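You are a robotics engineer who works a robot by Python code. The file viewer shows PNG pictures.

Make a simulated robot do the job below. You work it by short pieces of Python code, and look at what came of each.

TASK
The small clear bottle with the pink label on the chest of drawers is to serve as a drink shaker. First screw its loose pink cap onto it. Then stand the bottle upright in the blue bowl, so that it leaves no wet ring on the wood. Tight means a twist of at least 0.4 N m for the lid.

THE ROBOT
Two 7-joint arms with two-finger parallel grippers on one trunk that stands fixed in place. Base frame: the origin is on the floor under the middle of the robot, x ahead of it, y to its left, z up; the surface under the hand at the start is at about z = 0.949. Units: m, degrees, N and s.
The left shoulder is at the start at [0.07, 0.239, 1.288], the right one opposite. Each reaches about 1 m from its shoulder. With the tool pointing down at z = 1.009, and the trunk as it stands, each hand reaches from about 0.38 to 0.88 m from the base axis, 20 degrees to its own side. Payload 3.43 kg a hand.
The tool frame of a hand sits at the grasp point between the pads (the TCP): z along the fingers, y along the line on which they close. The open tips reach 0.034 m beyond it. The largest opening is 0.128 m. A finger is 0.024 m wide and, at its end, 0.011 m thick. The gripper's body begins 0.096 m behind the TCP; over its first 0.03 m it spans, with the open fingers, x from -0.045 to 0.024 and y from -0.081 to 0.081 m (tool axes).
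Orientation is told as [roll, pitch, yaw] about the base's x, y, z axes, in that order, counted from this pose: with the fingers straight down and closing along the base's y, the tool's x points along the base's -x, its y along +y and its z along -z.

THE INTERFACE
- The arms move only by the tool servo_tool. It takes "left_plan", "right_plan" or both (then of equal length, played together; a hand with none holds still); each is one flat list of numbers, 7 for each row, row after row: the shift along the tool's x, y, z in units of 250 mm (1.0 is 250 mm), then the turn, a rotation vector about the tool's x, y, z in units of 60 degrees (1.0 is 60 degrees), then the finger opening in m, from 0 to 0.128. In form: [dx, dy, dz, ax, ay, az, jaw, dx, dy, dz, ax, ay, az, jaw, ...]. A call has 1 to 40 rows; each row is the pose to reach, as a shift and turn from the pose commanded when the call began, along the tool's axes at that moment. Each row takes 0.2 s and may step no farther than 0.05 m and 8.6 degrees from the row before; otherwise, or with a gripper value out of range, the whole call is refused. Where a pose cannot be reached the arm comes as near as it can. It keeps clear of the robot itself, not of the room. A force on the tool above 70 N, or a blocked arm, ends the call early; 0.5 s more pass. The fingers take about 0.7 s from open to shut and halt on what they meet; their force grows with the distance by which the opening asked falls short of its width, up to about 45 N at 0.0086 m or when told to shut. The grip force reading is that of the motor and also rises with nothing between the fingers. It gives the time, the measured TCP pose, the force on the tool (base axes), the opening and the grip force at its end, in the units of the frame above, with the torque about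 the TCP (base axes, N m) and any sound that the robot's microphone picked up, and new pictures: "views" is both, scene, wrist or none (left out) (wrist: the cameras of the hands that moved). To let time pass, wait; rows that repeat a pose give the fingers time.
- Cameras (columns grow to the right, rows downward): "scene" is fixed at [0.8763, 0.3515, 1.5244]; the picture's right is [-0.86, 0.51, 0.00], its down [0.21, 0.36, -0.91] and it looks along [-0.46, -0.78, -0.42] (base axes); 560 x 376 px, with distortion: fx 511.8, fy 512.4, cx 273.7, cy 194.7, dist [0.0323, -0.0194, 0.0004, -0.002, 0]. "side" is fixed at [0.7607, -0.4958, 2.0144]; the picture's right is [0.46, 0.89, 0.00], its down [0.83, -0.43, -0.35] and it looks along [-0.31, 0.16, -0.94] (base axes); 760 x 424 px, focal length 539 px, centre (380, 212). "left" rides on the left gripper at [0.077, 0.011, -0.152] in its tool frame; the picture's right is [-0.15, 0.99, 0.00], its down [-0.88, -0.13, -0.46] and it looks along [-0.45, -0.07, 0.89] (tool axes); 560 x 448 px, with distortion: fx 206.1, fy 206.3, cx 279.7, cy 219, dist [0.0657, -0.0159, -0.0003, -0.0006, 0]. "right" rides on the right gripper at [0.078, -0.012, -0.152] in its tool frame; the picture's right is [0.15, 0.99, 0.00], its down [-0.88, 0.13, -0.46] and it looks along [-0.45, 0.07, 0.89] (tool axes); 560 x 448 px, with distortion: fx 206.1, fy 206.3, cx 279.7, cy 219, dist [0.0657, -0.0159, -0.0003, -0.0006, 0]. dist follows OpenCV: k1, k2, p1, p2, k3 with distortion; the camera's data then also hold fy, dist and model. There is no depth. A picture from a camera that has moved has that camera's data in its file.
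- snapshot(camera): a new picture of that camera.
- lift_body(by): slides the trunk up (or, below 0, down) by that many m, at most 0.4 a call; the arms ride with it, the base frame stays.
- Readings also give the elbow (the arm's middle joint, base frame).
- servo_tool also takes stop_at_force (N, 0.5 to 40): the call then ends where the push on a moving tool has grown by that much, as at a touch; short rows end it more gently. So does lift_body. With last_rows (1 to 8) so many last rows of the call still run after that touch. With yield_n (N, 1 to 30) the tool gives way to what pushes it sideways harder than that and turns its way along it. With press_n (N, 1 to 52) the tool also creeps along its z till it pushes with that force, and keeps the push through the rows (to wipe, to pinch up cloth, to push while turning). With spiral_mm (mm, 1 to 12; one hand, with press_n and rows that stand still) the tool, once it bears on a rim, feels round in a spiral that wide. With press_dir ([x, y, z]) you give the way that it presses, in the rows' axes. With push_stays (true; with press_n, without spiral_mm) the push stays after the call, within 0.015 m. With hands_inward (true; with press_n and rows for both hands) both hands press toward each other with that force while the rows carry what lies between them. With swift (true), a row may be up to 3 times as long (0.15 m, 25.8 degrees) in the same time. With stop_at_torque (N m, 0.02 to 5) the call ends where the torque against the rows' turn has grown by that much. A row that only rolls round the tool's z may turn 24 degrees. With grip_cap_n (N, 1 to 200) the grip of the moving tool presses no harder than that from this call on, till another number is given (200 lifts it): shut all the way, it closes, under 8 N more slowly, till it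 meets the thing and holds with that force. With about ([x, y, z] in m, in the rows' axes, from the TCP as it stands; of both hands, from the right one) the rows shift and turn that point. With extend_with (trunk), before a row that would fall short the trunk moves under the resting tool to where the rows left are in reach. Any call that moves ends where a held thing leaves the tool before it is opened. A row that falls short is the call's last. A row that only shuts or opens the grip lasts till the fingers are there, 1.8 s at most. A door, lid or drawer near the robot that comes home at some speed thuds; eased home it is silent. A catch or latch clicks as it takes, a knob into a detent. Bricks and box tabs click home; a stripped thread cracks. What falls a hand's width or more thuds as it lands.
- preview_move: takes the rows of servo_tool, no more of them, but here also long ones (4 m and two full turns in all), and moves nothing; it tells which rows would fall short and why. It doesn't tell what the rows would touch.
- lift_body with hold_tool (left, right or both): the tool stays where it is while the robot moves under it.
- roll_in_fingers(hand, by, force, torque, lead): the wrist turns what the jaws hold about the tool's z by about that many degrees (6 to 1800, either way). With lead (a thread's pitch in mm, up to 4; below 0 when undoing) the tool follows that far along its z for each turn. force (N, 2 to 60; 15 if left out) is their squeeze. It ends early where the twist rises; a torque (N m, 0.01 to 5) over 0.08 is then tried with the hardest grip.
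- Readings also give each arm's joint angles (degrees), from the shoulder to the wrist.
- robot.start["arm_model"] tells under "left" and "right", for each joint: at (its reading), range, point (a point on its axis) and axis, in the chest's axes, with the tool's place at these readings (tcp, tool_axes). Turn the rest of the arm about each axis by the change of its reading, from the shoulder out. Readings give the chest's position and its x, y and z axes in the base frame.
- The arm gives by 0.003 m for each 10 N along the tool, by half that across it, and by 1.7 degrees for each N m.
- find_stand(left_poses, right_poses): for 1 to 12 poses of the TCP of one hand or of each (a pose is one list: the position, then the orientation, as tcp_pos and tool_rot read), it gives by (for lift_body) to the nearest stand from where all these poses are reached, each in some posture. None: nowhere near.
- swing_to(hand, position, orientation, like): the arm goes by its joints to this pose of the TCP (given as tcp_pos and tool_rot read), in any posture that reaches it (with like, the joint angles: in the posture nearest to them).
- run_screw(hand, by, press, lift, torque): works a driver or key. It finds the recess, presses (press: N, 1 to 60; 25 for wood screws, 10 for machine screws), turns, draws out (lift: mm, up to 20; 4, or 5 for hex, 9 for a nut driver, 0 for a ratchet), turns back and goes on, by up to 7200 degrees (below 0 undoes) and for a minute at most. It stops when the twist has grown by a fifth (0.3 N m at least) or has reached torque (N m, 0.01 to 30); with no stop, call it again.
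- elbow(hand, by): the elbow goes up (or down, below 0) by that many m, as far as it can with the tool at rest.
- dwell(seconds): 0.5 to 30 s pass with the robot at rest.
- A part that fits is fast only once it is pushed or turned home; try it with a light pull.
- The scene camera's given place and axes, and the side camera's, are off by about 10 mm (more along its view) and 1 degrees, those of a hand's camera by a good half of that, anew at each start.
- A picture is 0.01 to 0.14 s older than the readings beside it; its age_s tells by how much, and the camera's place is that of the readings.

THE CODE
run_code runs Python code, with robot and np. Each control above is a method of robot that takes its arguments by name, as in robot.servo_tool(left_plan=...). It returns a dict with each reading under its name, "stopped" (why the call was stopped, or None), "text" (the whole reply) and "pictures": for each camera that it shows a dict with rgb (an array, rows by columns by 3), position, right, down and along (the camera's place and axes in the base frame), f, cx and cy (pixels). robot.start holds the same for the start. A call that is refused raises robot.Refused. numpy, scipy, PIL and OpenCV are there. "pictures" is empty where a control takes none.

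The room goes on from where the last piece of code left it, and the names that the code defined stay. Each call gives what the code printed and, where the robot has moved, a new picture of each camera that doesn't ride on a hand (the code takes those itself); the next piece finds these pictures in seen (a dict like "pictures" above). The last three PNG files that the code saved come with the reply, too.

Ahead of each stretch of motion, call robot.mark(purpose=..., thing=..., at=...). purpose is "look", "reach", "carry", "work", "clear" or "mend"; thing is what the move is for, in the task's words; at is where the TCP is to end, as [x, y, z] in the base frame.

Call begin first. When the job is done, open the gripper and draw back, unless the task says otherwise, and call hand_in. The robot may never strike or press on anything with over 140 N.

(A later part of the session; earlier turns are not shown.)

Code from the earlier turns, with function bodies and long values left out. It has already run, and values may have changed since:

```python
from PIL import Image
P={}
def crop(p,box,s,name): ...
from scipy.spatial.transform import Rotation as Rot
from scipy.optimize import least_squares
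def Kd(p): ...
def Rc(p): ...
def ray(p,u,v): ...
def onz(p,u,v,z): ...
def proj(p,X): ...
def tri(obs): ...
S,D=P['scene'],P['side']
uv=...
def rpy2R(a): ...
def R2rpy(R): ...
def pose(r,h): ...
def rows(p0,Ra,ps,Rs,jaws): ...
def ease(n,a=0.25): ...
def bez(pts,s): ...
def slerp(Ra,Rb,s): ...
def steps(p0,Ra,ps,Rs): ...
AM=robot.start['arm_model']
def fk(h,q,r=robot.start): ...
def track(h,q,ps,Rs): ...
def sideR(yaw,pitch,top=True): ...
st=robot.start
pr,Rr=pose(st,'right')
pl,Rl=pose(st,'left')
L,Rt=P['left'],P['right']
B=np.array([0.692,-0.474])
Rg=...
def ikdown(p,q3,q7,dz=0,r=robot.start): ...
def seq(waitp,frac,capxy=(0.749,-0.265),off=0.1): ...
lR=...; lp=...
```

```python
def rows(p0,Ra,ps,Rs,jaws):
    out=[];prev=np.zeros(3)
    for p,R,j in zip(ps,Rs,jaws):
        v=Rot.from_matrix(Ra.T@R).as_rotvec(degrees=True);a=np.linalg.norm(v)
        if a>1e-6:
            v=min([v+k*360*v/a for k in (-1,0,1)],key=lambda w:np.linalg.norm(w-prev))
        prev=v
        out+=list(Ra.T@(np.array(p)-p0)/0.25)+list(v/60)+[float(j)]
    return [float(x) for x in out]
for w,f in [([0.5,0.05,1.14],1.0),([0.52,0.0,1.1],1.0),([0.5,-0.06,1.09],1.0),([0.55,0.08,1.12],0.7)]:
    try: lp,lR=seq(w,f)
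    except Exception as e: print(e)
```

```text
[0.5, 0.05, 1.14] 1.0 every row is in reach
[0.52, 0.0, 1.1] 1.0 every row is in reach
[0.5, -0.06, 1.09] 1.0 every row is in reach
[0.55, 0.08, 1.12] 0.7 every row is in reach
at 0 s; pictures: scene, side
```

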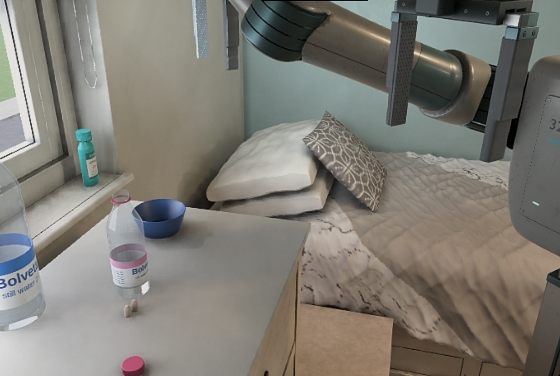

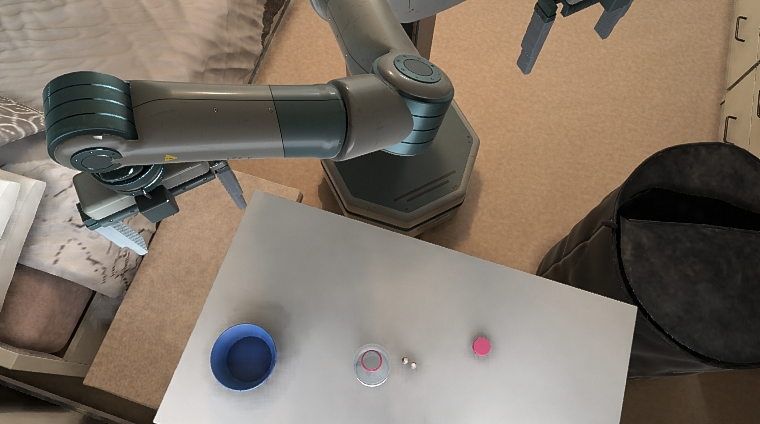

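```python
HIST=[]
def snap(tag,cams=('scene','side','left','right')):
    d={'tag':tag}
    for c in cams:
        r=robot.snapshot(camera=c);d[c]=r['pictures'][c];d['r']=r
    HIST.append(d);return d
HIST.append(dict(tag='start',r=st,**P))
robot.mark(purpose='reach',thing='pink cap',at=[0.749,-0.266,0.986])
r=robot.lift_body(by=-0.1);print(r['text'])
h=snap('low');h['r']=r
pr,Rr=pose(r,'right');pl,Rl=pose(r,'left')
n=23;s=ease(n,0.2)
rp=bez([pr,[0.58,-0.39,1.27],[0.749,-0.266,1.23],[0.749,-0.266,1.05]],s);rR=[rpy2R([0,0,150*k]) for k in s]
Rg=sideR(-62,12)
sl=np.r_[ease(21,0.2),1,1]
lp=bez([pl,[0.5,0.0,1.18],[0.5,-0.05,1.11]],sl);lR=slerp(Rl,Rg,sl)
print(steps(pr,Rr,rp,rR),steps(pl,Rl,lp,lR))
print([(round(float(np.linalg.norm(p[:2]-B)),3),round(float(p[2]),3)) for p in rp[8:18]])
kw=dict(left_plan=rows(pl,Rl,lp,lR,[0.128]*n),right_plan=rows(pr,Rr,rp,rR,0.128-0.064*s))
pv=robot.preview_move(**kw)['text'];print(pv)
if pv.startswith('every'):
    r=robot.servo_tool(**kw);print(r['text'])
    h=snap('hover');h['r']=r
    crop(h['right'],(0,0,560,448),2,'a.png');crop(h['left'],(0,0,560,448),2,'b.png')
```

```text
time: 1.8
left_tcp_pos: [0.4414, -0.0154, 1.2738]
left_tool_rot: [0.1, 0.1, 0.1]
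left_force: [-0.1, -0.2, -0.8]
left_wrist_torque: [0.02, -0.01, 0.0]
left_gripper_width: 0.1279
left_finger_force: 0.1
left_joint angles: [120.5, 13.5, -75.5, 99.2, -56.3, 104.3, -86.0]
left_elbow: [0.4331, 0.3121, 1.4085]
right_tcp_pos: [0.4437, -0.6071, 1.2611]
right_tool_rot: [0.1, 0.1, 0.0]
right_force: [1.0, 0.1, 0.0]
right_wrist_torque: [0.04, -0.02, -0.02]
right_gripper_width: 0.1283
right_finger_force: 0.0
right_joint angles: [109.8, 4.8, 62.7, 86.7, 69.9, 115.2, 79.2]
right_elbow: [0.4666, -0.3028, 1.3451]
trunk travel left (down, up): [-0.668, 0.272]
chest position: [0.0042, -0.0005, 1.1879]
chest axes: [[1.0, 0.0, -0.0038], [0.0, 1.0, 0.0011], [0.0038, -0.0011, 1.0]]
(np.float64(0.03082859679194039), np.float64(8.152173913043532)) (np.float64(0.010966049615154115), np.float64(7.902500052442362))
[(0.13, 1.254), (0.119, 1.25), (0.115, 1.244), (0.118, 1.236), (0.127, 1.226), (0.141, 1.214), (0.157, 1.198), (0.174, 1.179), (0.189, 1.157), (0.202, 1.131)]
right hand would fall short: row 22, 23 (row 22: the arm would meet the other arm; short by 0.012 m and 3.0 degrees; another posture of the arm reaches the last pose; with extend_with the robot looks for a place from which the rows are in reach)
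at 2 s; pictures: scene, side
```

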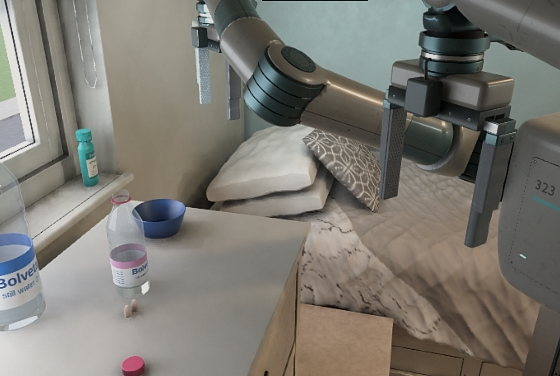

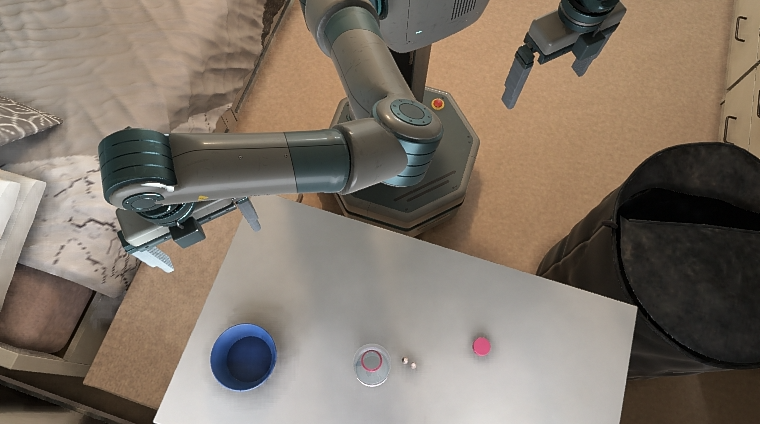

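```python
lp=bez([pl,[0.5,0.04,1.12]],sl)
kw=dict(left_plan=rows(pl,Rl,lp,lR,[0.128]*n),right_plan=rows(pr,Rr,rp,rR,0.128-0.064*s))
ex=[[0.749,-0.26,1.02],[0.749,-0.255,0.986]]
pv=robot.preview_move(left_plan=rows(pl,Rl,list(lp)+[lp[-1]]*2,list(lR)+[lR[-1]]*2,[0.128]*(n+2)),right_plan=rows(pr,Rr,list(rp)+ex,rR+[rR[-1]]*2,[0.07]*(n+2)))['text'];print(pv)
if pv.startswith('every'):
    r=robot.servo_tool(**kw);print(r['text'])
    CMD={'right':(rp[-1],rR[-1]),'left':(lp[-1],lR[-1])}
    h=snap('hover');h['r']=r
    crop(h['right'],(0,0,560,448),2,'a.png');crop(h['left'],(0,0,560,448),2,'b.png')
```

```text
every row is in reach
time: 8.6
left_tcp_pos: [0.5007, 0.0413, 1.118]
left_tool_rot: [0.2, 78.2, 118.1]
left_force: [0.0, -0.2, 0.0]
left_wrist_torque: [0.01, 0.0, 0.03]
left_gripper_width: 0.1279
left_finger_force: 0.0
left_joint angles: [69.8, 54.7, -69.4, 142.9, -140.1, 33.1, 46.0]
left_elbow: [0.3315, 0.5711, 1.1041]
right_tcp_pos: [0.7487, -0.2639, 1.0492]
right_tool_rot: [0.1, -0.1, 150.1]
right_force: [0.7, 0.0, 0.4]
right_wrist_torque: [0.0, -0.03, 0.02]
right_gripper_width: 0.0658
right_finger_force: 0.0
right_joint angles: [86.8, -24.0, 64.9, 65.4, 103.2, 110.0, -8.3]
right_elbow: [0.4718, -0.09, 1.1812]
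left joints allow a turn about the tool's z of: [240.0, -180.0]
right joints allow a turn about the tool's z of: [180.0, -160.0]
trunk travel left (down, up): [-0.668, 0.272]
chest position: [0.0054, 0.0018, 1.1879]
chest axes: [[1.0, 0.0, -0.0043], [0.0, 1.0, -0.0012], [0.0043, 0.0012, 1.0]]
at 9 s; pictures: scene, side, a.png, b.png
```

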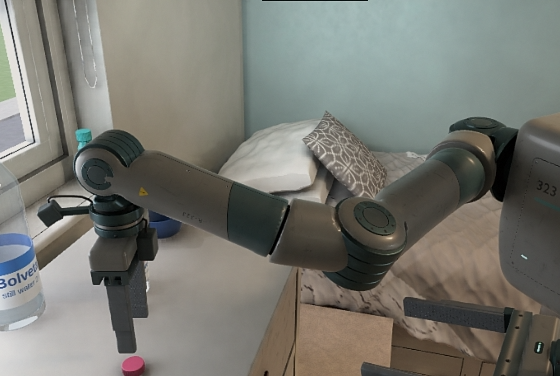

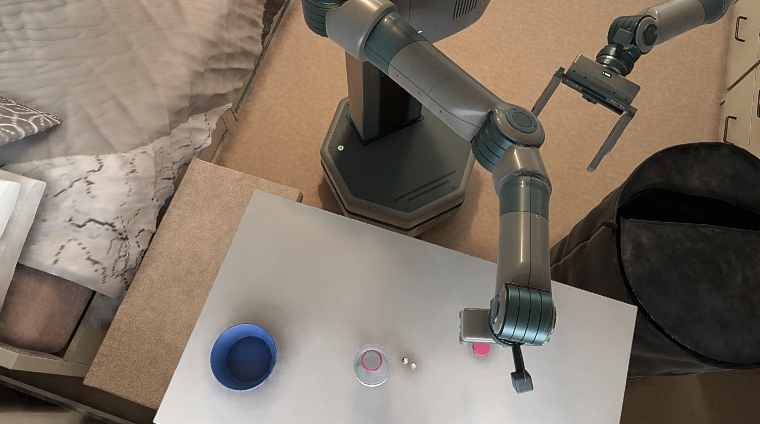

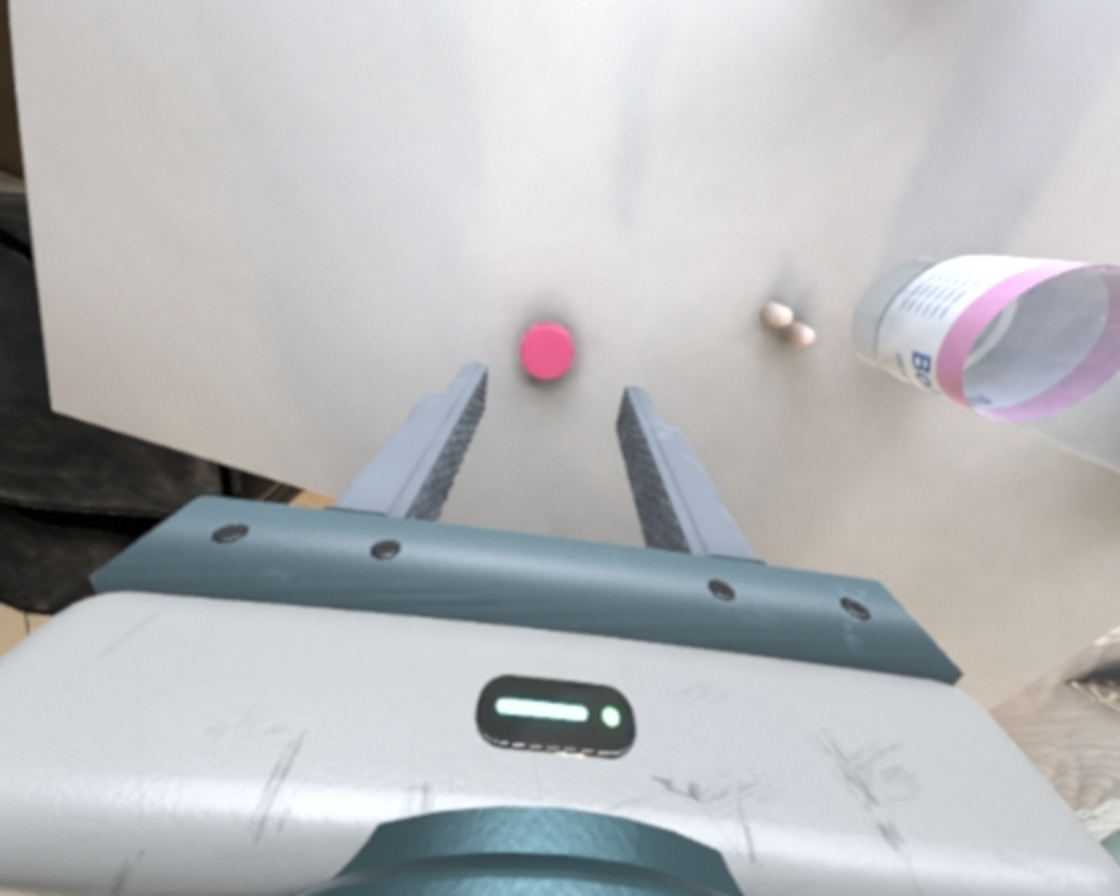

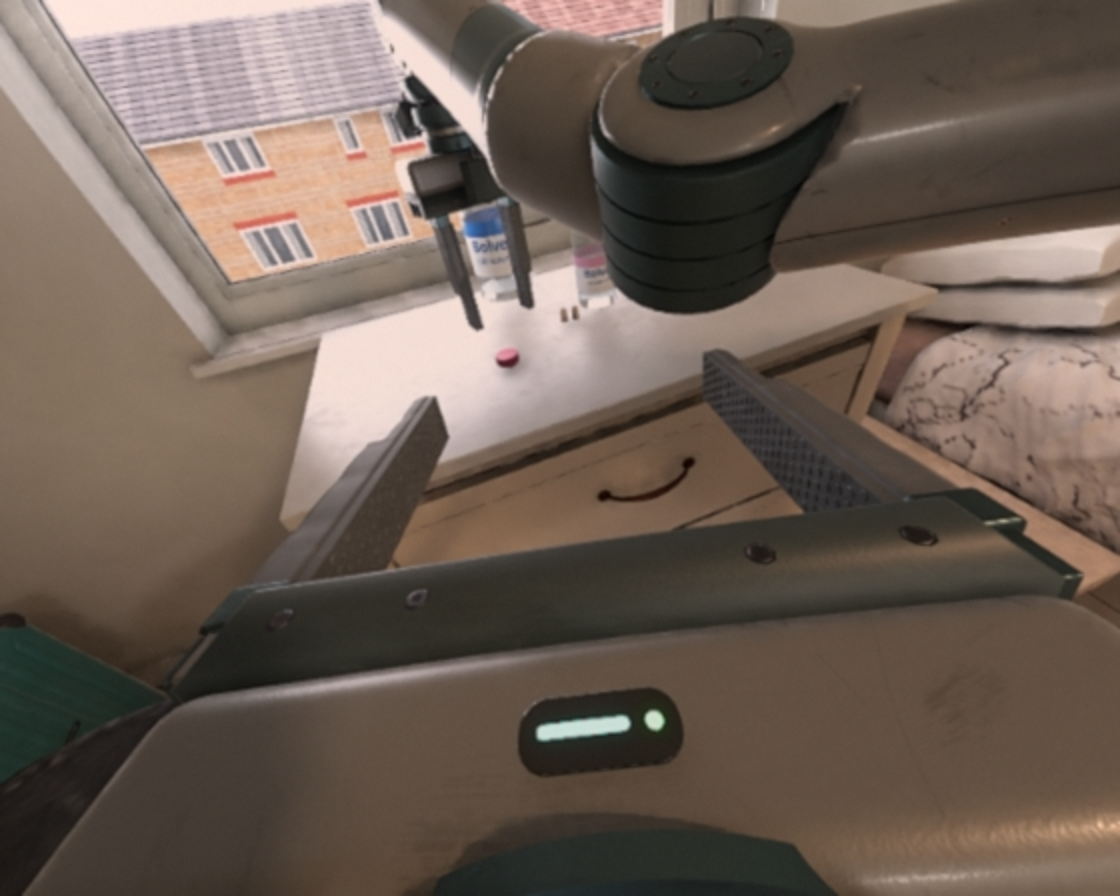

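```python
from PIL import ImageDraw
def avg(cam,n=6):
    ps=[robot.snapshot(camera=cam)['pictures'][cam] for _ in range(n)]
    p=dict(ps[-1]);p['rgb']=np.mean([q['rgb'] for q in ps],0).round().astype(np.uint8);return p
def tile(p,c,half=20,s=10,pts=(),curves=(),gain=1.0):
    x0,y0=int(round(c[0]))-half,int(round(c[1]))-half
    im=Image.fromarray(np.clip(p['rgb']*gain,0,255).astype(np.uint8)).crop((x0,y0,x0+2*half,y0+2*half)).resize((2*half*s,2*half*s),Image.BICUBIC)
    d=ImageDraw.Draw(im);f=lambda u,v:((u-x0+.5)*s,(v-y0+.5)*s)
    stp=5 if s>=8 else 10
    for u in range((x0//stp+1)*stp,x0+2*half,stp):
        a=f(u,y0)[0];d.line([a,0,a,6],fill='yellow');d.text((a-8,7),str(u),fill='yellow');d.line([a,im.height-6,a,im.height],fill='yellow')
    for v in range((y0//stp+1)*stp,y0+2*half,stp):
        a=f(x0,v)[1];d.line([0,a,6,a],fill='yellow');d.text((8,a-5),str(v),fill='yellow');d.line([im.width-6,a,im.width,a],fill='yellow')
    for u,v in pts:
        a,b=f(u,v);d.ellipse([a-2,b-2,a+2,b+2],fill='lime')
    for cv in curves:
        for u,v in cv:
            a,b=f(u,v);d.rectangle([a-.5,b-.5,a+.5,b+.5],fill='lime')
    return im
def sheet(ts,name,cols=3):
    w,hh=max(t.width for t in ts),max(t.height for t in ts);im=Image.new('RGB',(w*min(cols,len(ts)),hh*((len(ts)+cols-1)//cols)))
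    for i,t in enumerate(ts): im.paste(t,(w*(i%cols),hh*(i//cols)))
    im.save(name)
def tips(r,hd):
    p,R=pose(r,hd);w=r[hd+'_gripper_width']/2
    return np.array([p+R@np.array([x,y,0.034]) for y in (-w,w) for x in (0.012,-0.012)])
for c in ('scene','side','left','right'): h[c]=avg(c)
print(robot.snapshot(camera='side')['time'])
ts=[]
for hh,c in [(HIST[0],'right'),(h,'right'),(h,'left')]:
    uv=proj(hh[c],tips(hh['r'],c));print(uv)
    ts+=[tile(hh[c],uv[:2].mean(0),25,10,uv,gain=1.5 if c=='left' else 1),tile(hh[c],uv[2:].mean(0),25,10,uv,gain=1.5 if c=='left' else 1)]
sheet(ts[:4],'a.png',2);sheet(ts[4:]+[tile(h['right'],(273,175),25,10),tile(h['right'],(393,162),25,10)],'b.png',2)
uv=proj(h['scene'],tips(h['r'],'right'));uv2=proj(h['scene'],tips(h['r'],'left'));uv3=proj(h['side'],tips(h['r'],'left'));print(uv,uv2,uv3)
sheet([tile(h['scene'],(132,355),25,10,uv),tile(h['scene'],uv2[2:].mean(0),25,10,uv2),tile(h['side'],uv3[:2].mean(0),25,10,uv3),tile(h['left'],(250,165),25,10,proj(h['left'],tips(h['r'],'right')))],'c.png',2)
```

```text
Traceback (most recent call last):
  File "code10", line 29, in <module>
    print(robot.snapshot(camera='side')['time'])
          ~~~~~~~~~~~~~~~~~~~~~~~~~~~~~^^^^^^^^
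KeyError: 'time'
at 9 s; pictures: none, as the robot has not moved
```

```python
ts=[]
for hh,c in [(HIST[0],'right'),(h,'right'),(h,'left')]:
    uv=proj(hh[c],tips(hh['r'],c));print(uv)
    ts+=[tile(hh[c],uv[:2].mean(0),25,10,uv,gain=1.5 if c=='left' else 1),tile(hh[c],uv[2:].mean(0),25,10,uv,gain=1.5 if c=='left' else 1)]
sheet(ts[:4],'a.png',2);sheet(ts[4:]+[tile(h['right'],(273,175),25,10),tile(h['right'],(393,162),25,10)],'b.png',2)
uv=proj(h['scene'],tips(h['r'],'right'));uv2=proj(h['scene'],tips(h['r'],'left'));uv3=proj(h['side'],tips(h['r'],'left'));print(uv,uv2,uv3)
sheet([tile(h['scene'],(132,355),25,10,uv),tile(h['scene'],uv2[2:].mean(0),25,10,uv2),tile(h['side'],uv3[:2].mean(0),25,10,uv3),tile(h['left'],(250,165),25,10,proj(h['left'],tips(h['r'],'right')))],'c.png',2)
```

```text
[[215.4434 181.9247]
 [215.3553 205.7161]
 [350.2613 201.0902]
 [343.021  222.8578]]
[[245.9448 188.5733]
 [244.2641 211.6506]
 [314.7519 198.0881]
 [309.4797 220.16  ]]
[[211.6576 200.0137]
 [218.7204 221.744 ]
 [345.4313 181.0771]
 [345.4025 204.7675]]
[[120.7045 357.7143]
 [137.9523 357.453 ]
 [132.117  326.9317]
 [148.017  326.7175]] [[368.5614 370.9854]
 [371.186  389.4098]
 [406.8369 307.9508]
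 [408.6379 324.2352]] [[594.1419 169.8484]
 [590.6305 173.184 ]
 [532.3499 134.2957]
 [530.3331 138.3599]]
at 9 s; pictures: a.png, b.png, c.png
```

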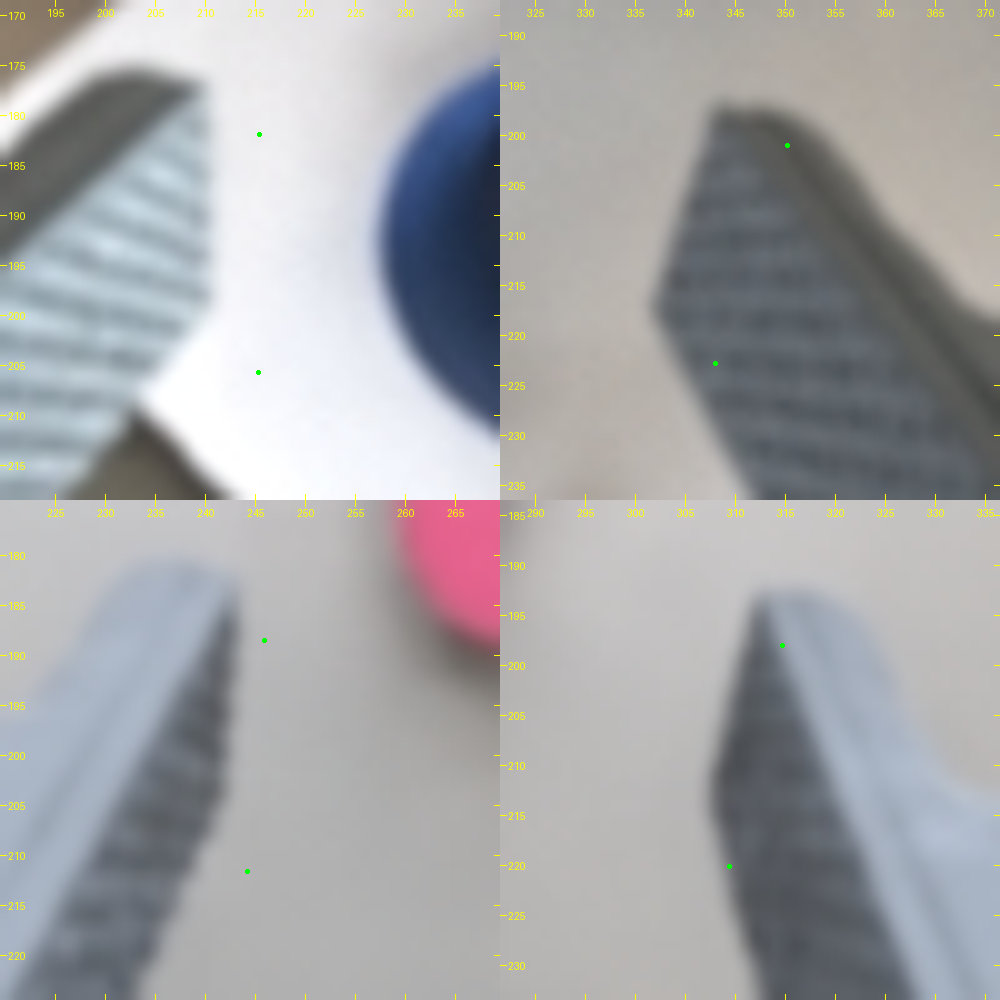

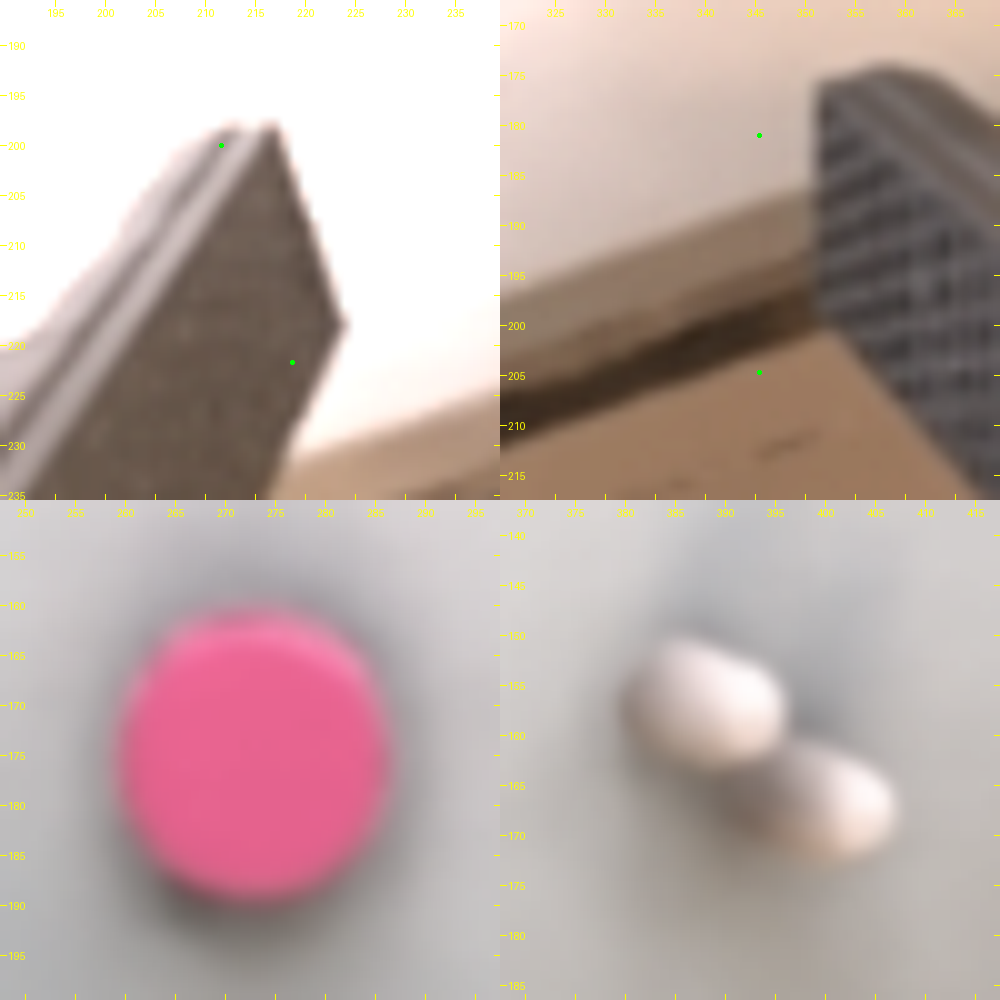

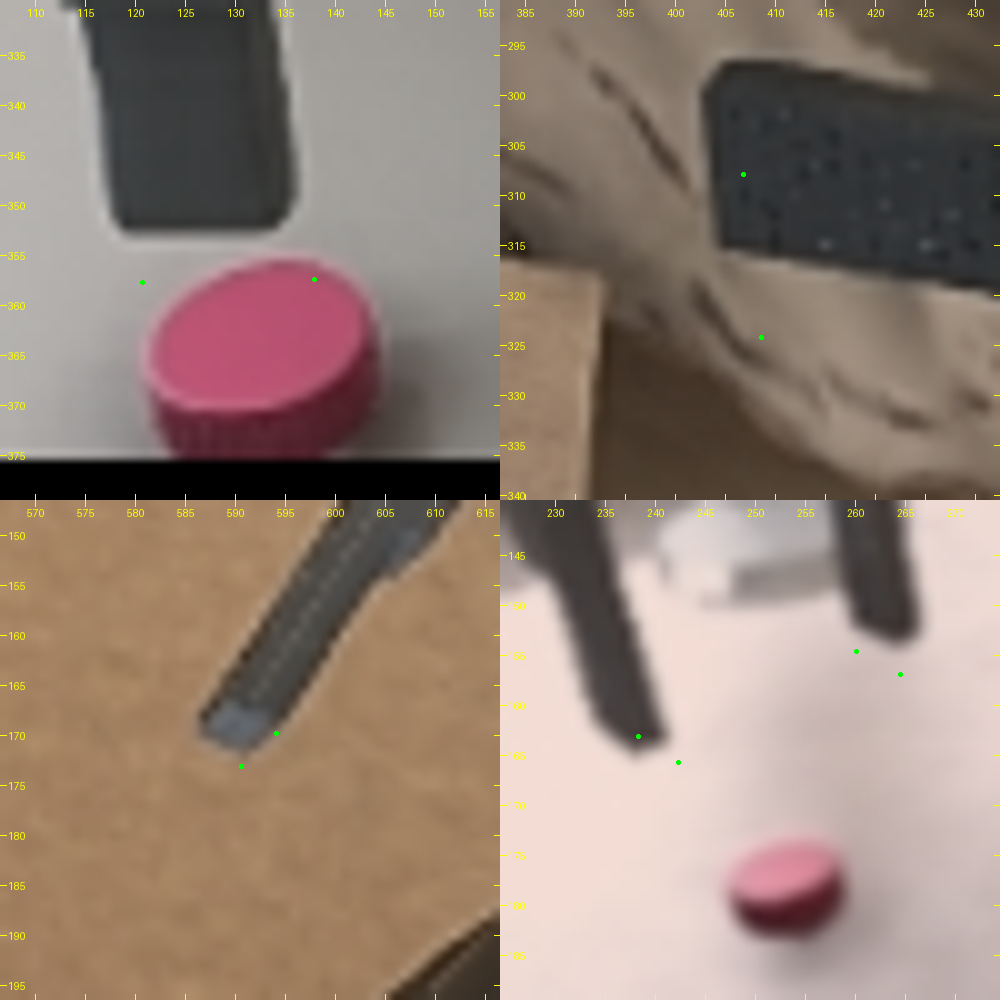

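```python
for hh in HIST:
    for c in ('left','right'):
        p,R=pose(hh['r'],c);print(hh['tag'],c,R.T@(hh[c]['position']-p),(Rc(hh[c])@R)[2],(Rc(hh[c])@R)[0])
H0,H1,H2=HIST[:3]
A_=[0.25,-0.53,0.949];B_=[0.822,0.05,0.949];C_=[0.585,-0.875,0.949];CAP=[0.75,-0.266,0.965];RING=[0.693,-0.468,1.138]
def T(hh,c,X,half=16): 
    t=tile(hh[c],proj(hh[c],X)[0],half,10);ImageDraw.Draw(t).text((130,300),hh['tag']+' '+c,fill='red');return t
sheet([T(H0,'side',A_),T(H0,'side',B_),T(H0,'scene',A_),T(H0,'left',A_),T(H0,'left',B_),T(H0,'left',C_),T(H0,'right',A_),T(H0,'right',B_),T(H2,'right',B_),T(H2,'left',A_),T(H2,'left',B_),T(H1,'right',A_)],'a.png',4)
sheet([T(H0,'side',CAP),T(H0,'left',CAP),T(H1,'left',CAP),T(H0,'side',RING),T(H0,'scene',RING),T(H0,'left',RING),T(H0,'right',RING),T(H1,'left',A_),T(H1,'left',C_),T(H1,'right',C_),T(H1,'side',tips(H1['r'],'right')[0]),T(H1,'scene',tips(H1['r'],'right')[2])],'b.png',4)
```

```text
start left [ 0.0774  0.0123 -0.1519] [-0.4499 -0.0677  0.8905] [-0.147   0.9891  0.001 ]
start right [ 0.077  -0.0143 -0.1515] [-0.4514  0.068   0.8898] [ 0.1477  0.989  -0.0006]
low left [ 0.0773  0.0123 -0.151 ] [-0.4519 -0.0667  0.8895] [-0.1466  0.9891 -0.0003]
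low right [ 0.076  -0.0105 -0.1506] [-0.451   0.0664  0.89  ] [0.1459 0.9892 0.0001]
hover left [ 0.0769  0.012  -0.1529] [-0.452  -0.0664  0.8895] [-0.1465  0.9892 -0.0007]
hover right [ 0.0782 -0.0109 -0.1513] [-0.4486  0.0663  0.8913] [ 0.1442  0.9896 -0.001 ]
at 9 s; pictures: a.png, b.png
```

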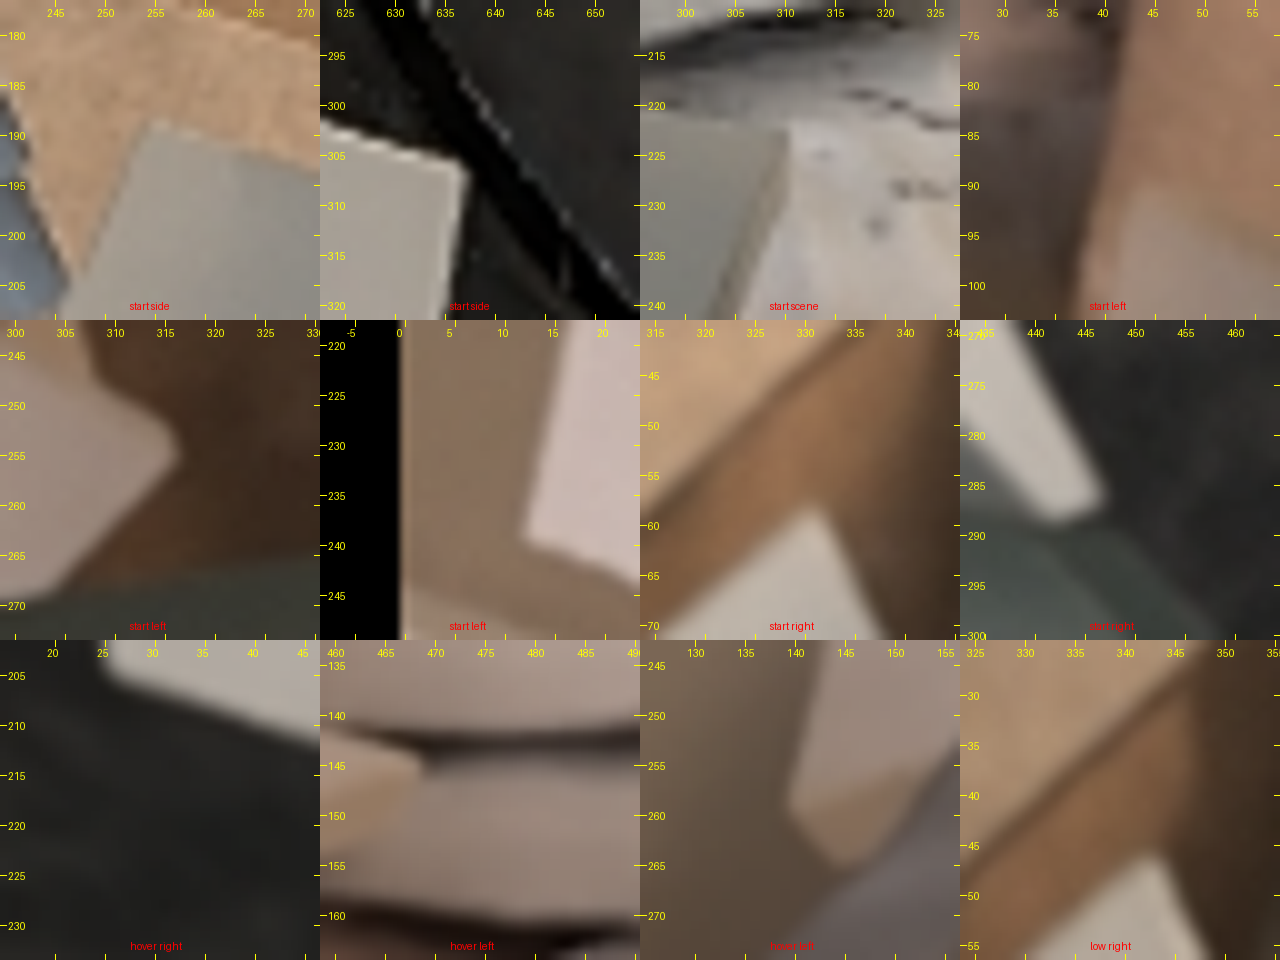

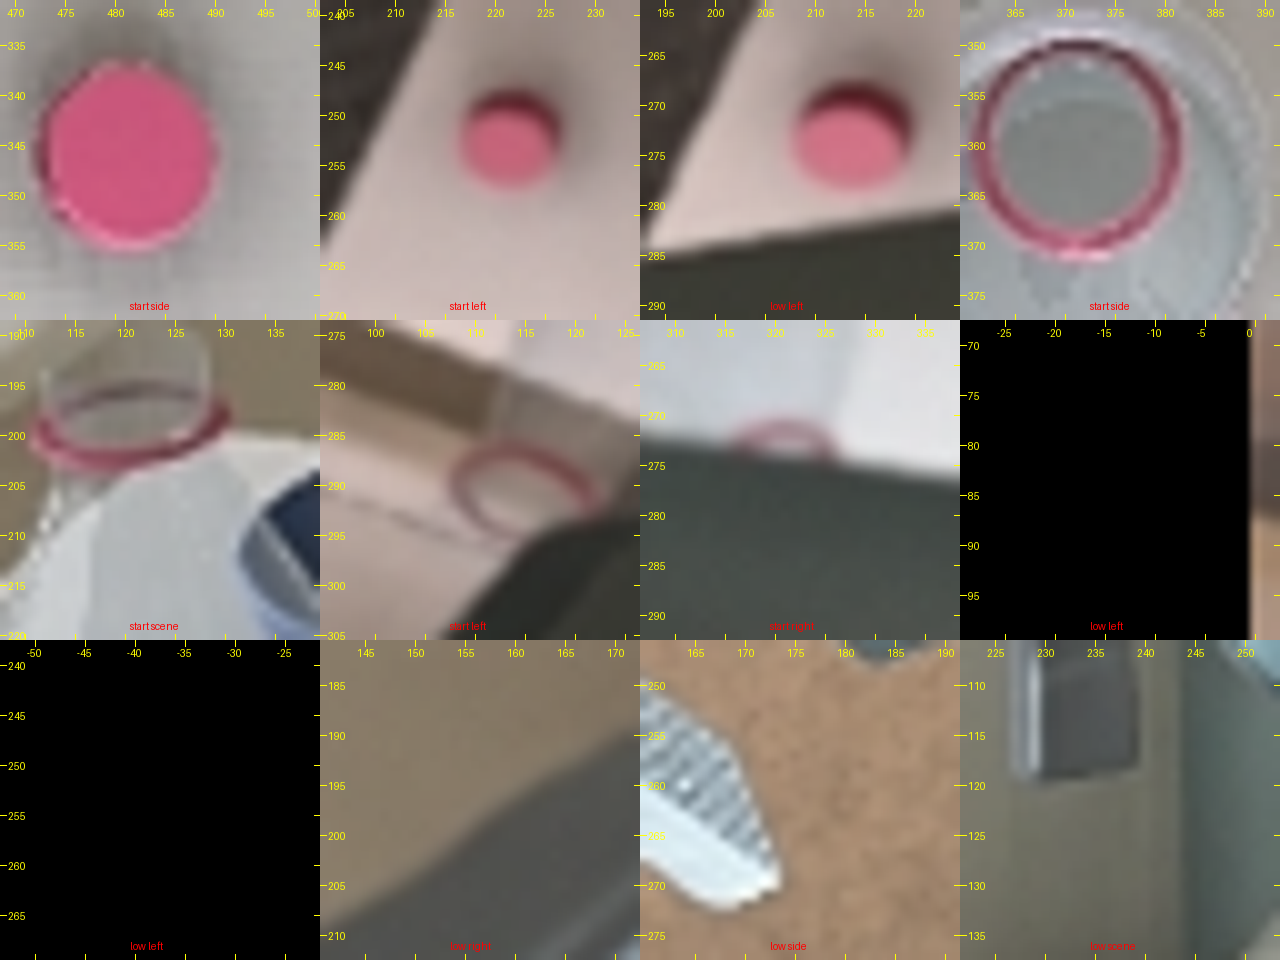

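```python
MNT={}
for c,sg in (('left',1),('right',-1)):
    al=np.array([-0.451,-0.0668*sg,0.890]);al/=np.linalg.norm(al);ri=np.array([-0.1465*sg,0.9892,0]);ri-=al*(ri@al);ri/=np.linalg.norm(ri)
    MNT[c]=(np.array([0.0774,0.0115*sg,-0.152]),np.array([ri,np.cross(al,ri),al]))
def handpose(hh,c):
    p,R=pose(hh['r'],c);ps=[p];Rs=[R]
    if c in hh:
        R2=Rot.from_matrix(Rc(hh[c]).T@MNT[c][1]).as_matrix();ps.append(hh[c]['position']-R2@MNT[c][0]);Rs.append(R2)
    if 'cmd' in hh and c in hh['cmd']:
        ps.append(hh['cmd'][c][0]);Rs.append(hh['cmd'][c][1])
    return np.mean(ps,0),Rot.from_matrix(Rs).mean().as_matrix()
H2['cmd']=dict(CMD)
OBS=[]
def ob(i,c,name,u,v,s=0.5): OBS.append((i,c,name,np.array([u,v],float),s))
for a in [(0,'side','A',253.5,188),(0,'scene','A',309,222.5,1),(0,'left','A',43.5,91.5,2),(0,'right','A',331,57.5),(2,'left','A',469,144,1),(1,'right','A',343,45.2),
 (0,'side','B',637.3,306.5),(0,'left','B',316.7,255.2),(0,'right','B',447.2,286.3),(2,'right','B',25.5,205.5),(2,'left','B',139.2,260),
 (0,'side','cap',481.5,346,.3),(0,'left','cap',221.3,253.5,.3),(1,'left','cap',213.3,274.2,.3),(0,'scene','cap',132.2,363,.3),(2,'right','cap',272.7,176.2,.3),(2,'left','cap',252.9,176.7,.3),
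 (0,'side','ring',371.2,360.3,.3),(0,'scene','ring',120.5,199,.3),(0,'left','ring',114.7,290.8),(0,'right','ring',321.3,275,.8),
 (2,'right','p2',393.5,157.5,1.2),(2,'right','p1',404.5,167.3,1.2),(0,'side','p1',404.7,360),(0,'side','p2',413.2,365),(0,'scene','p1',134,299,1),(0,'scene','p2',126.8,304.5,1)]: ob(*a)
for i,c,hd,L_ in [(0,'right','right',[(210.2,176.8),(210.5,199),(343.2,196.8),(336.7,217.2)]),(2,'right','right',[(243.3,182.5),(242,204),(312,193),(307.5,213.8)]),(2,'left','left',[(217,197.8),(224,218),(351.2,176),(351.2,199.5)]),
  (2,'scene','right',[(118,353),(134.5,352.8),None,None]),(2,'scene','left',[None,None,(402.5,299.5),(404.2,315.2)]),(2,'side','left',[(594,169),(590.7,172),None,None]),(2,'left','right',[None,(241.3,163.7),(259.7,152),(264.3,154.3)]),(1,'side','right',[(173.7,269.7),None,None,None])]:
    for k,uv in enumerate(L_):
        if uv: ob(i,c,(hd,k),*uv,0.6)
X0={'A':A_,'B':B_,'cap':CAP,'ring':RING,'p1':[0.705,-0.414,0.979],'p2':[0.72,-0.404,0.979]}
CAMS=['scene','side','left','right']
def bundle(verbose=True):
    names=[k for k in X0 if any(o[2]==k for o in OBS)];nH=len(HIST)
    HP={(i,c):handpose(hh,c) for i,hh in enumerate(HIST) for c in ('left','right')}
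    def un(x):
        cm=x[:24].reshape(4,6);hp=x[24:24+12*nH].reshape(nH,2,6);pt=x[24+12*nH:].reshape(-1,3)
        def hand(i,c):
            d=hp[i,int(c=='right')];p,R=HP[i,c];return p+d[:3],Rot.from_rotvec(d[3:]).as_matrix()@R
        def cam(i,c):
            d=cm[CAMS.index(c)];q=dict(HIST[i][c]);dR=Rot.from_rotvec(d[3:]).as_matrix()
            if c in MNT:
                p,R=hand(i,c);q['position']=p+R@(MNT[c][0]+MNT[c][1].T@d[:3]);M=dR@MNT[c][1]@R.T
            else: q['position']=q['position']+Rc(q).T@d[:3];M=dR@Rc(q)
            q['right'],q['down'],q['along']=M;return q
        return cm,hp,dict(zip(names,pt)),hand,cam
    def f(x):
        cm,hp,pt,hand,cam=un(x);res=[];cc={}
        for i,c,nm,uv,s in OBS:
            if (i,c) not in cc: cc[i,c]=cam(i,c)
            if isinstance(nm,tuple):
                p,R=hand(i,nm[0]);w=HIST[i]['r'][nm[0]+'_gripper_width']/2;k=nm[1];X=p+R@np.array([0.011*(1-2*(k%2)),w*(-1 if k<2 else 1),0.034])
            elif nm.startswith('R:'): p,R=hand(i,'right');X=p+R@pt[nm]
            else: X=pt[nm]
            res+=list((proj(cc[i,c],X)[0]-uv)/s)
        sg=np.array([[.01,.01,.02]+[.017]*3]*2+[[.005,.005,.008]+[.009]*3]*2)
        return np.r_[res,(cm/sg).ravel(),(hp/np.array([.0007]*3+[.0012]*3)).ravel(),(pt['A'][2]-0.949)/.002,(pt['B'][2]-pt['A'][2])/.0003]
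    x0=np.r_[np.zeros(24+12*nH),np.array([X0[k] for k in names]).ravel()]
    so=least_squares(f,x0,x_scale=0.001,loss='soft_l1',f_scale=2)
    cm,hp,pt,hand,cam=un(so.x);sd=np.sqrt(np.diag(np.linalg.inv(so.jac.T@so.jac)))[24+12*nH:].reshape(-1,3)
    if verbose:
        print(cm);[print(k,pt[k],e) for k,e in zip(names,sd)]
        rs=so.fun[:2*len(OBS)].reshape(-1,2);print('rms',np.sqrt((rs**2).mean()),[(o[:3],e.round(1)) for o,e in zip(OBS,rs) if abs(e).max()>2])
    return pt,hand,cam
pt,hand,cam=bundle()
p,R=hand(2,'right');print('hand',p,'cap in tool',R.T@(pt['cap']-p))
def circ(c,r,n=60): 
    a=np.linspace(0,2*np.pi,n,endpoint=False);return np.array(c)+r*np.c_[np.cos(a),np.sin(a),0*a]
cp=pt['cap'];rgp=pt['ring']
ts=[]
for i,c in [(2,'right'),(2,'left'),(2,'scene'),(0,'side')]:
    q=cam(i,c);ts.append(tile(q,proj(q,cp)[0],20,10,curves=[proj(q,circ(cp,0.0165)),proj(q,circ([cp[0],cp[1],0.949],0.0165))]))
for i,c in [(0,'scene'),(2,'side')]:
    q=cam(i,c);ts.append(tile(q,proj(q,rgp)[0],20,10,curves=[proj(q,circ(rgp,0.0175)),proj(q,circ(rgp+[0,0,0.017],0.014))]))
sheet(ts,'a.png',3)
```

```text
[[ 0.0104 -0.0083  0.0019  0.0253  0.0041 -0.0096]
 [ 0.0049 -0.0401  0.0075  0.0461 -0.0018  0.0123]
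 [-0.0069  0.0027 -0.0004  0.0106 -0.009  -0.0208]
 [ 0.0044  0.0043 -0.0026  0.0051  0.0041  0.011 ]]
A [ 0.2576 -0.5246  0.9478] [0.0013 0.0013 0.001 ]
B [0.8293 0.0542 0.9479] [0.0012 0.0009 0.001 ]
cap [ 0.7561 -0.2625  0.9613] [0.0007 0.0006 0.001 ]
ring [ 0.6924 -0.4649  1.1382] [0.0013 0.0012 0.0015]
p1 [ 0.712  -0.4062  0.9675] [0.0011 0.0011 0.0027]
p2 [ 0.7275 -0.3961  0.9683] [0.0011 0.0011 0.0029]
rms 1.7877198514588546 [((0, 'side', 'A'), array([ 3.9, -0.3])), ((0, 'scene', 'A'), array([-0.3, -4.6])), ((0, 'scene', 'cap'), array([-0.3,  6.8])), ((0, 'side', 'ring'), array([0.8, 2.1])), ((0, 'scene', 'p1'), array([-1.5,  2. ])), ((0, 'scene', 'p2'), array([-1.5,  2.2])), ((2, 'scene', ('right', 0)), array([ 1.2, -4. ])), ((2, 'scene', ('right', 1)), array([-0.2, -4.2])), ((2, 'side', ('left', 0)), array([-2.,  0.])), ((2, 'side', ('left', 1)), array([-2. , -0.7])), ((1, 'side', ('right', 0)), array([ -4. , -10.4]))]
hand [ 0.7484 -0.2648  1.0489] cap in tool [ 0.0055 -0.0061  0.0876]
at 9 s; pictures: a.png
```

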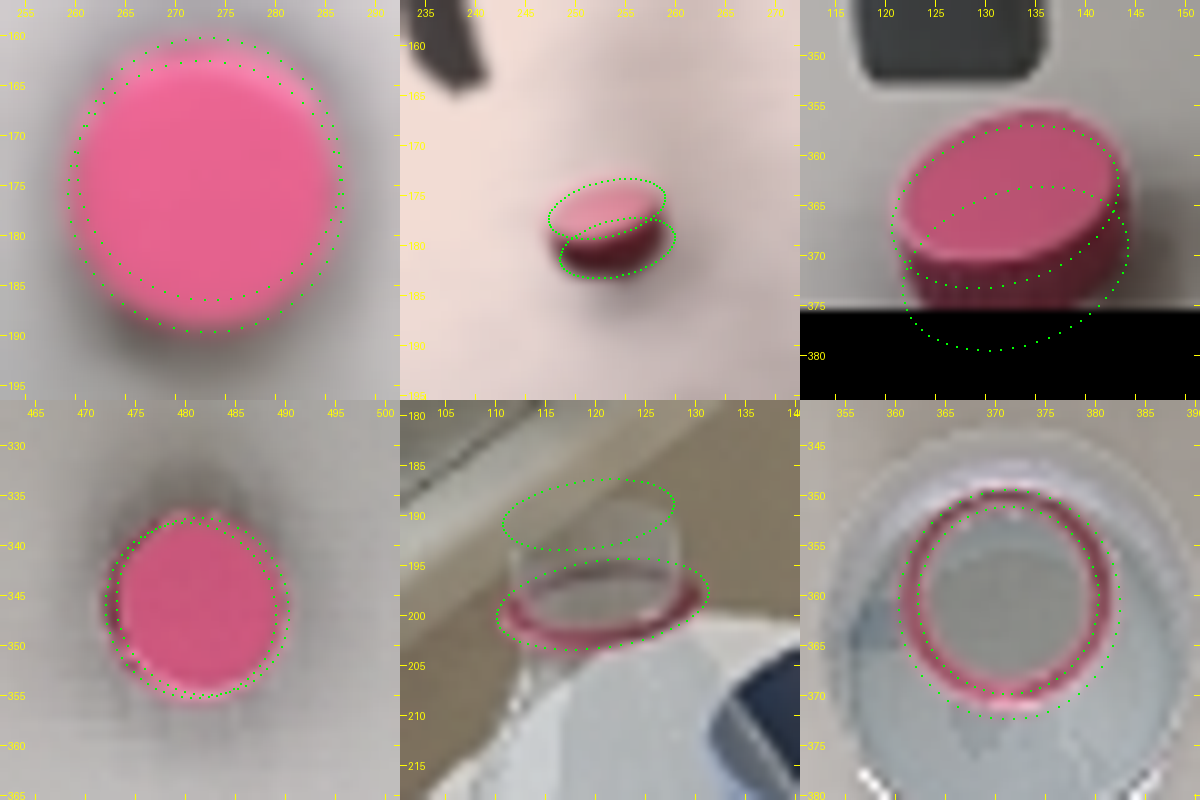

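```python
OBS[:]=[o for o in OBS if not (o[:2]==(1,'side') or (o[:2]==(2,'scene') and o[2][0]=='right'))]
ob(1,'side',('right',1),173.7,269.7,0.7)
pt,hand,cam=bundle()
p,R=hand(2,'right');print('hand',p,'cap in tool',R.T@(pt['cap']-p))
cp=pt['cap'];rgp=pt['ring']
ts=[]
for i,c in [(2,'right'),(2,'left'),(2,'scene'),(0,'side')]:
    q=cam(i,c);ts.append(tile(q,proj(q,cp)[0],20,10,curves=[proj(q,circ(cp,0.016)),proj(q,circ([cp[0],cp[1],0.949],0.016))]))
for i,c in [(2,'side'),(1,'scene')]:
    q=cam(i,c);ts.append(tile(q,proj(q,rgp)[0],20,10,curves=[proj(q,circ(rgp,0.017))]))
sheet(ts,'a.png',3)
ts=[]
for i,c,z,hf in [(1,'scene',1.05,60),(2,'right',1.01,75)]:
    q=cam(i,c);ts.append(tile(q,proj(q,[rgp[0],rgp[1],z])[0],hf,6 if hf==60 else 5,curves=[proj(q,circ([rgp[0],rgp[1],z],0.0325,100)) for z in (0.949,0.99,1.04,1.08)]))
sheet(ts,'b.png',2)
```

```text
[[ 0.0062  0.006  -0.0034  0.0078  0.0032  0.0063]
 [ 0.0015 -0.0094  0.0109  0.0194 -0.006   0.0201]
 [-0.0071  0.003   0.      0.0089 -0.0102 -0.0177]
 [ 0.004   0.0033 -0.0018  0.0092  0.0031  0.0147]]
A [ 0.259  -0.526   0.9484] [0.0012 0.0012 0.0009]
B [0.8272 0.0548 0.9485] [0.0011 0.0009 0.0009]
cap [ 0.7558 -0.2612  0.9603] [0.0007 0.0006 0.0009]
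ring [ 0.6971 -0.4652  1.1357] [0.0009 0.001  0.0012]
p1 [ 0.7132 -0.4042  0.968 ] [0.0011 0.001  0.0022]
p2 [ 0.7283 -0.3942  0.9684] [0.0011 0.001  0.0022]
rms 0.7462960857327037 []
hand [ 0.7482 -0.2645  1.0495] cap in tool [ 0.005  -0.0067  0.0891]
at 9 s; pictures: a.png, b.png
```

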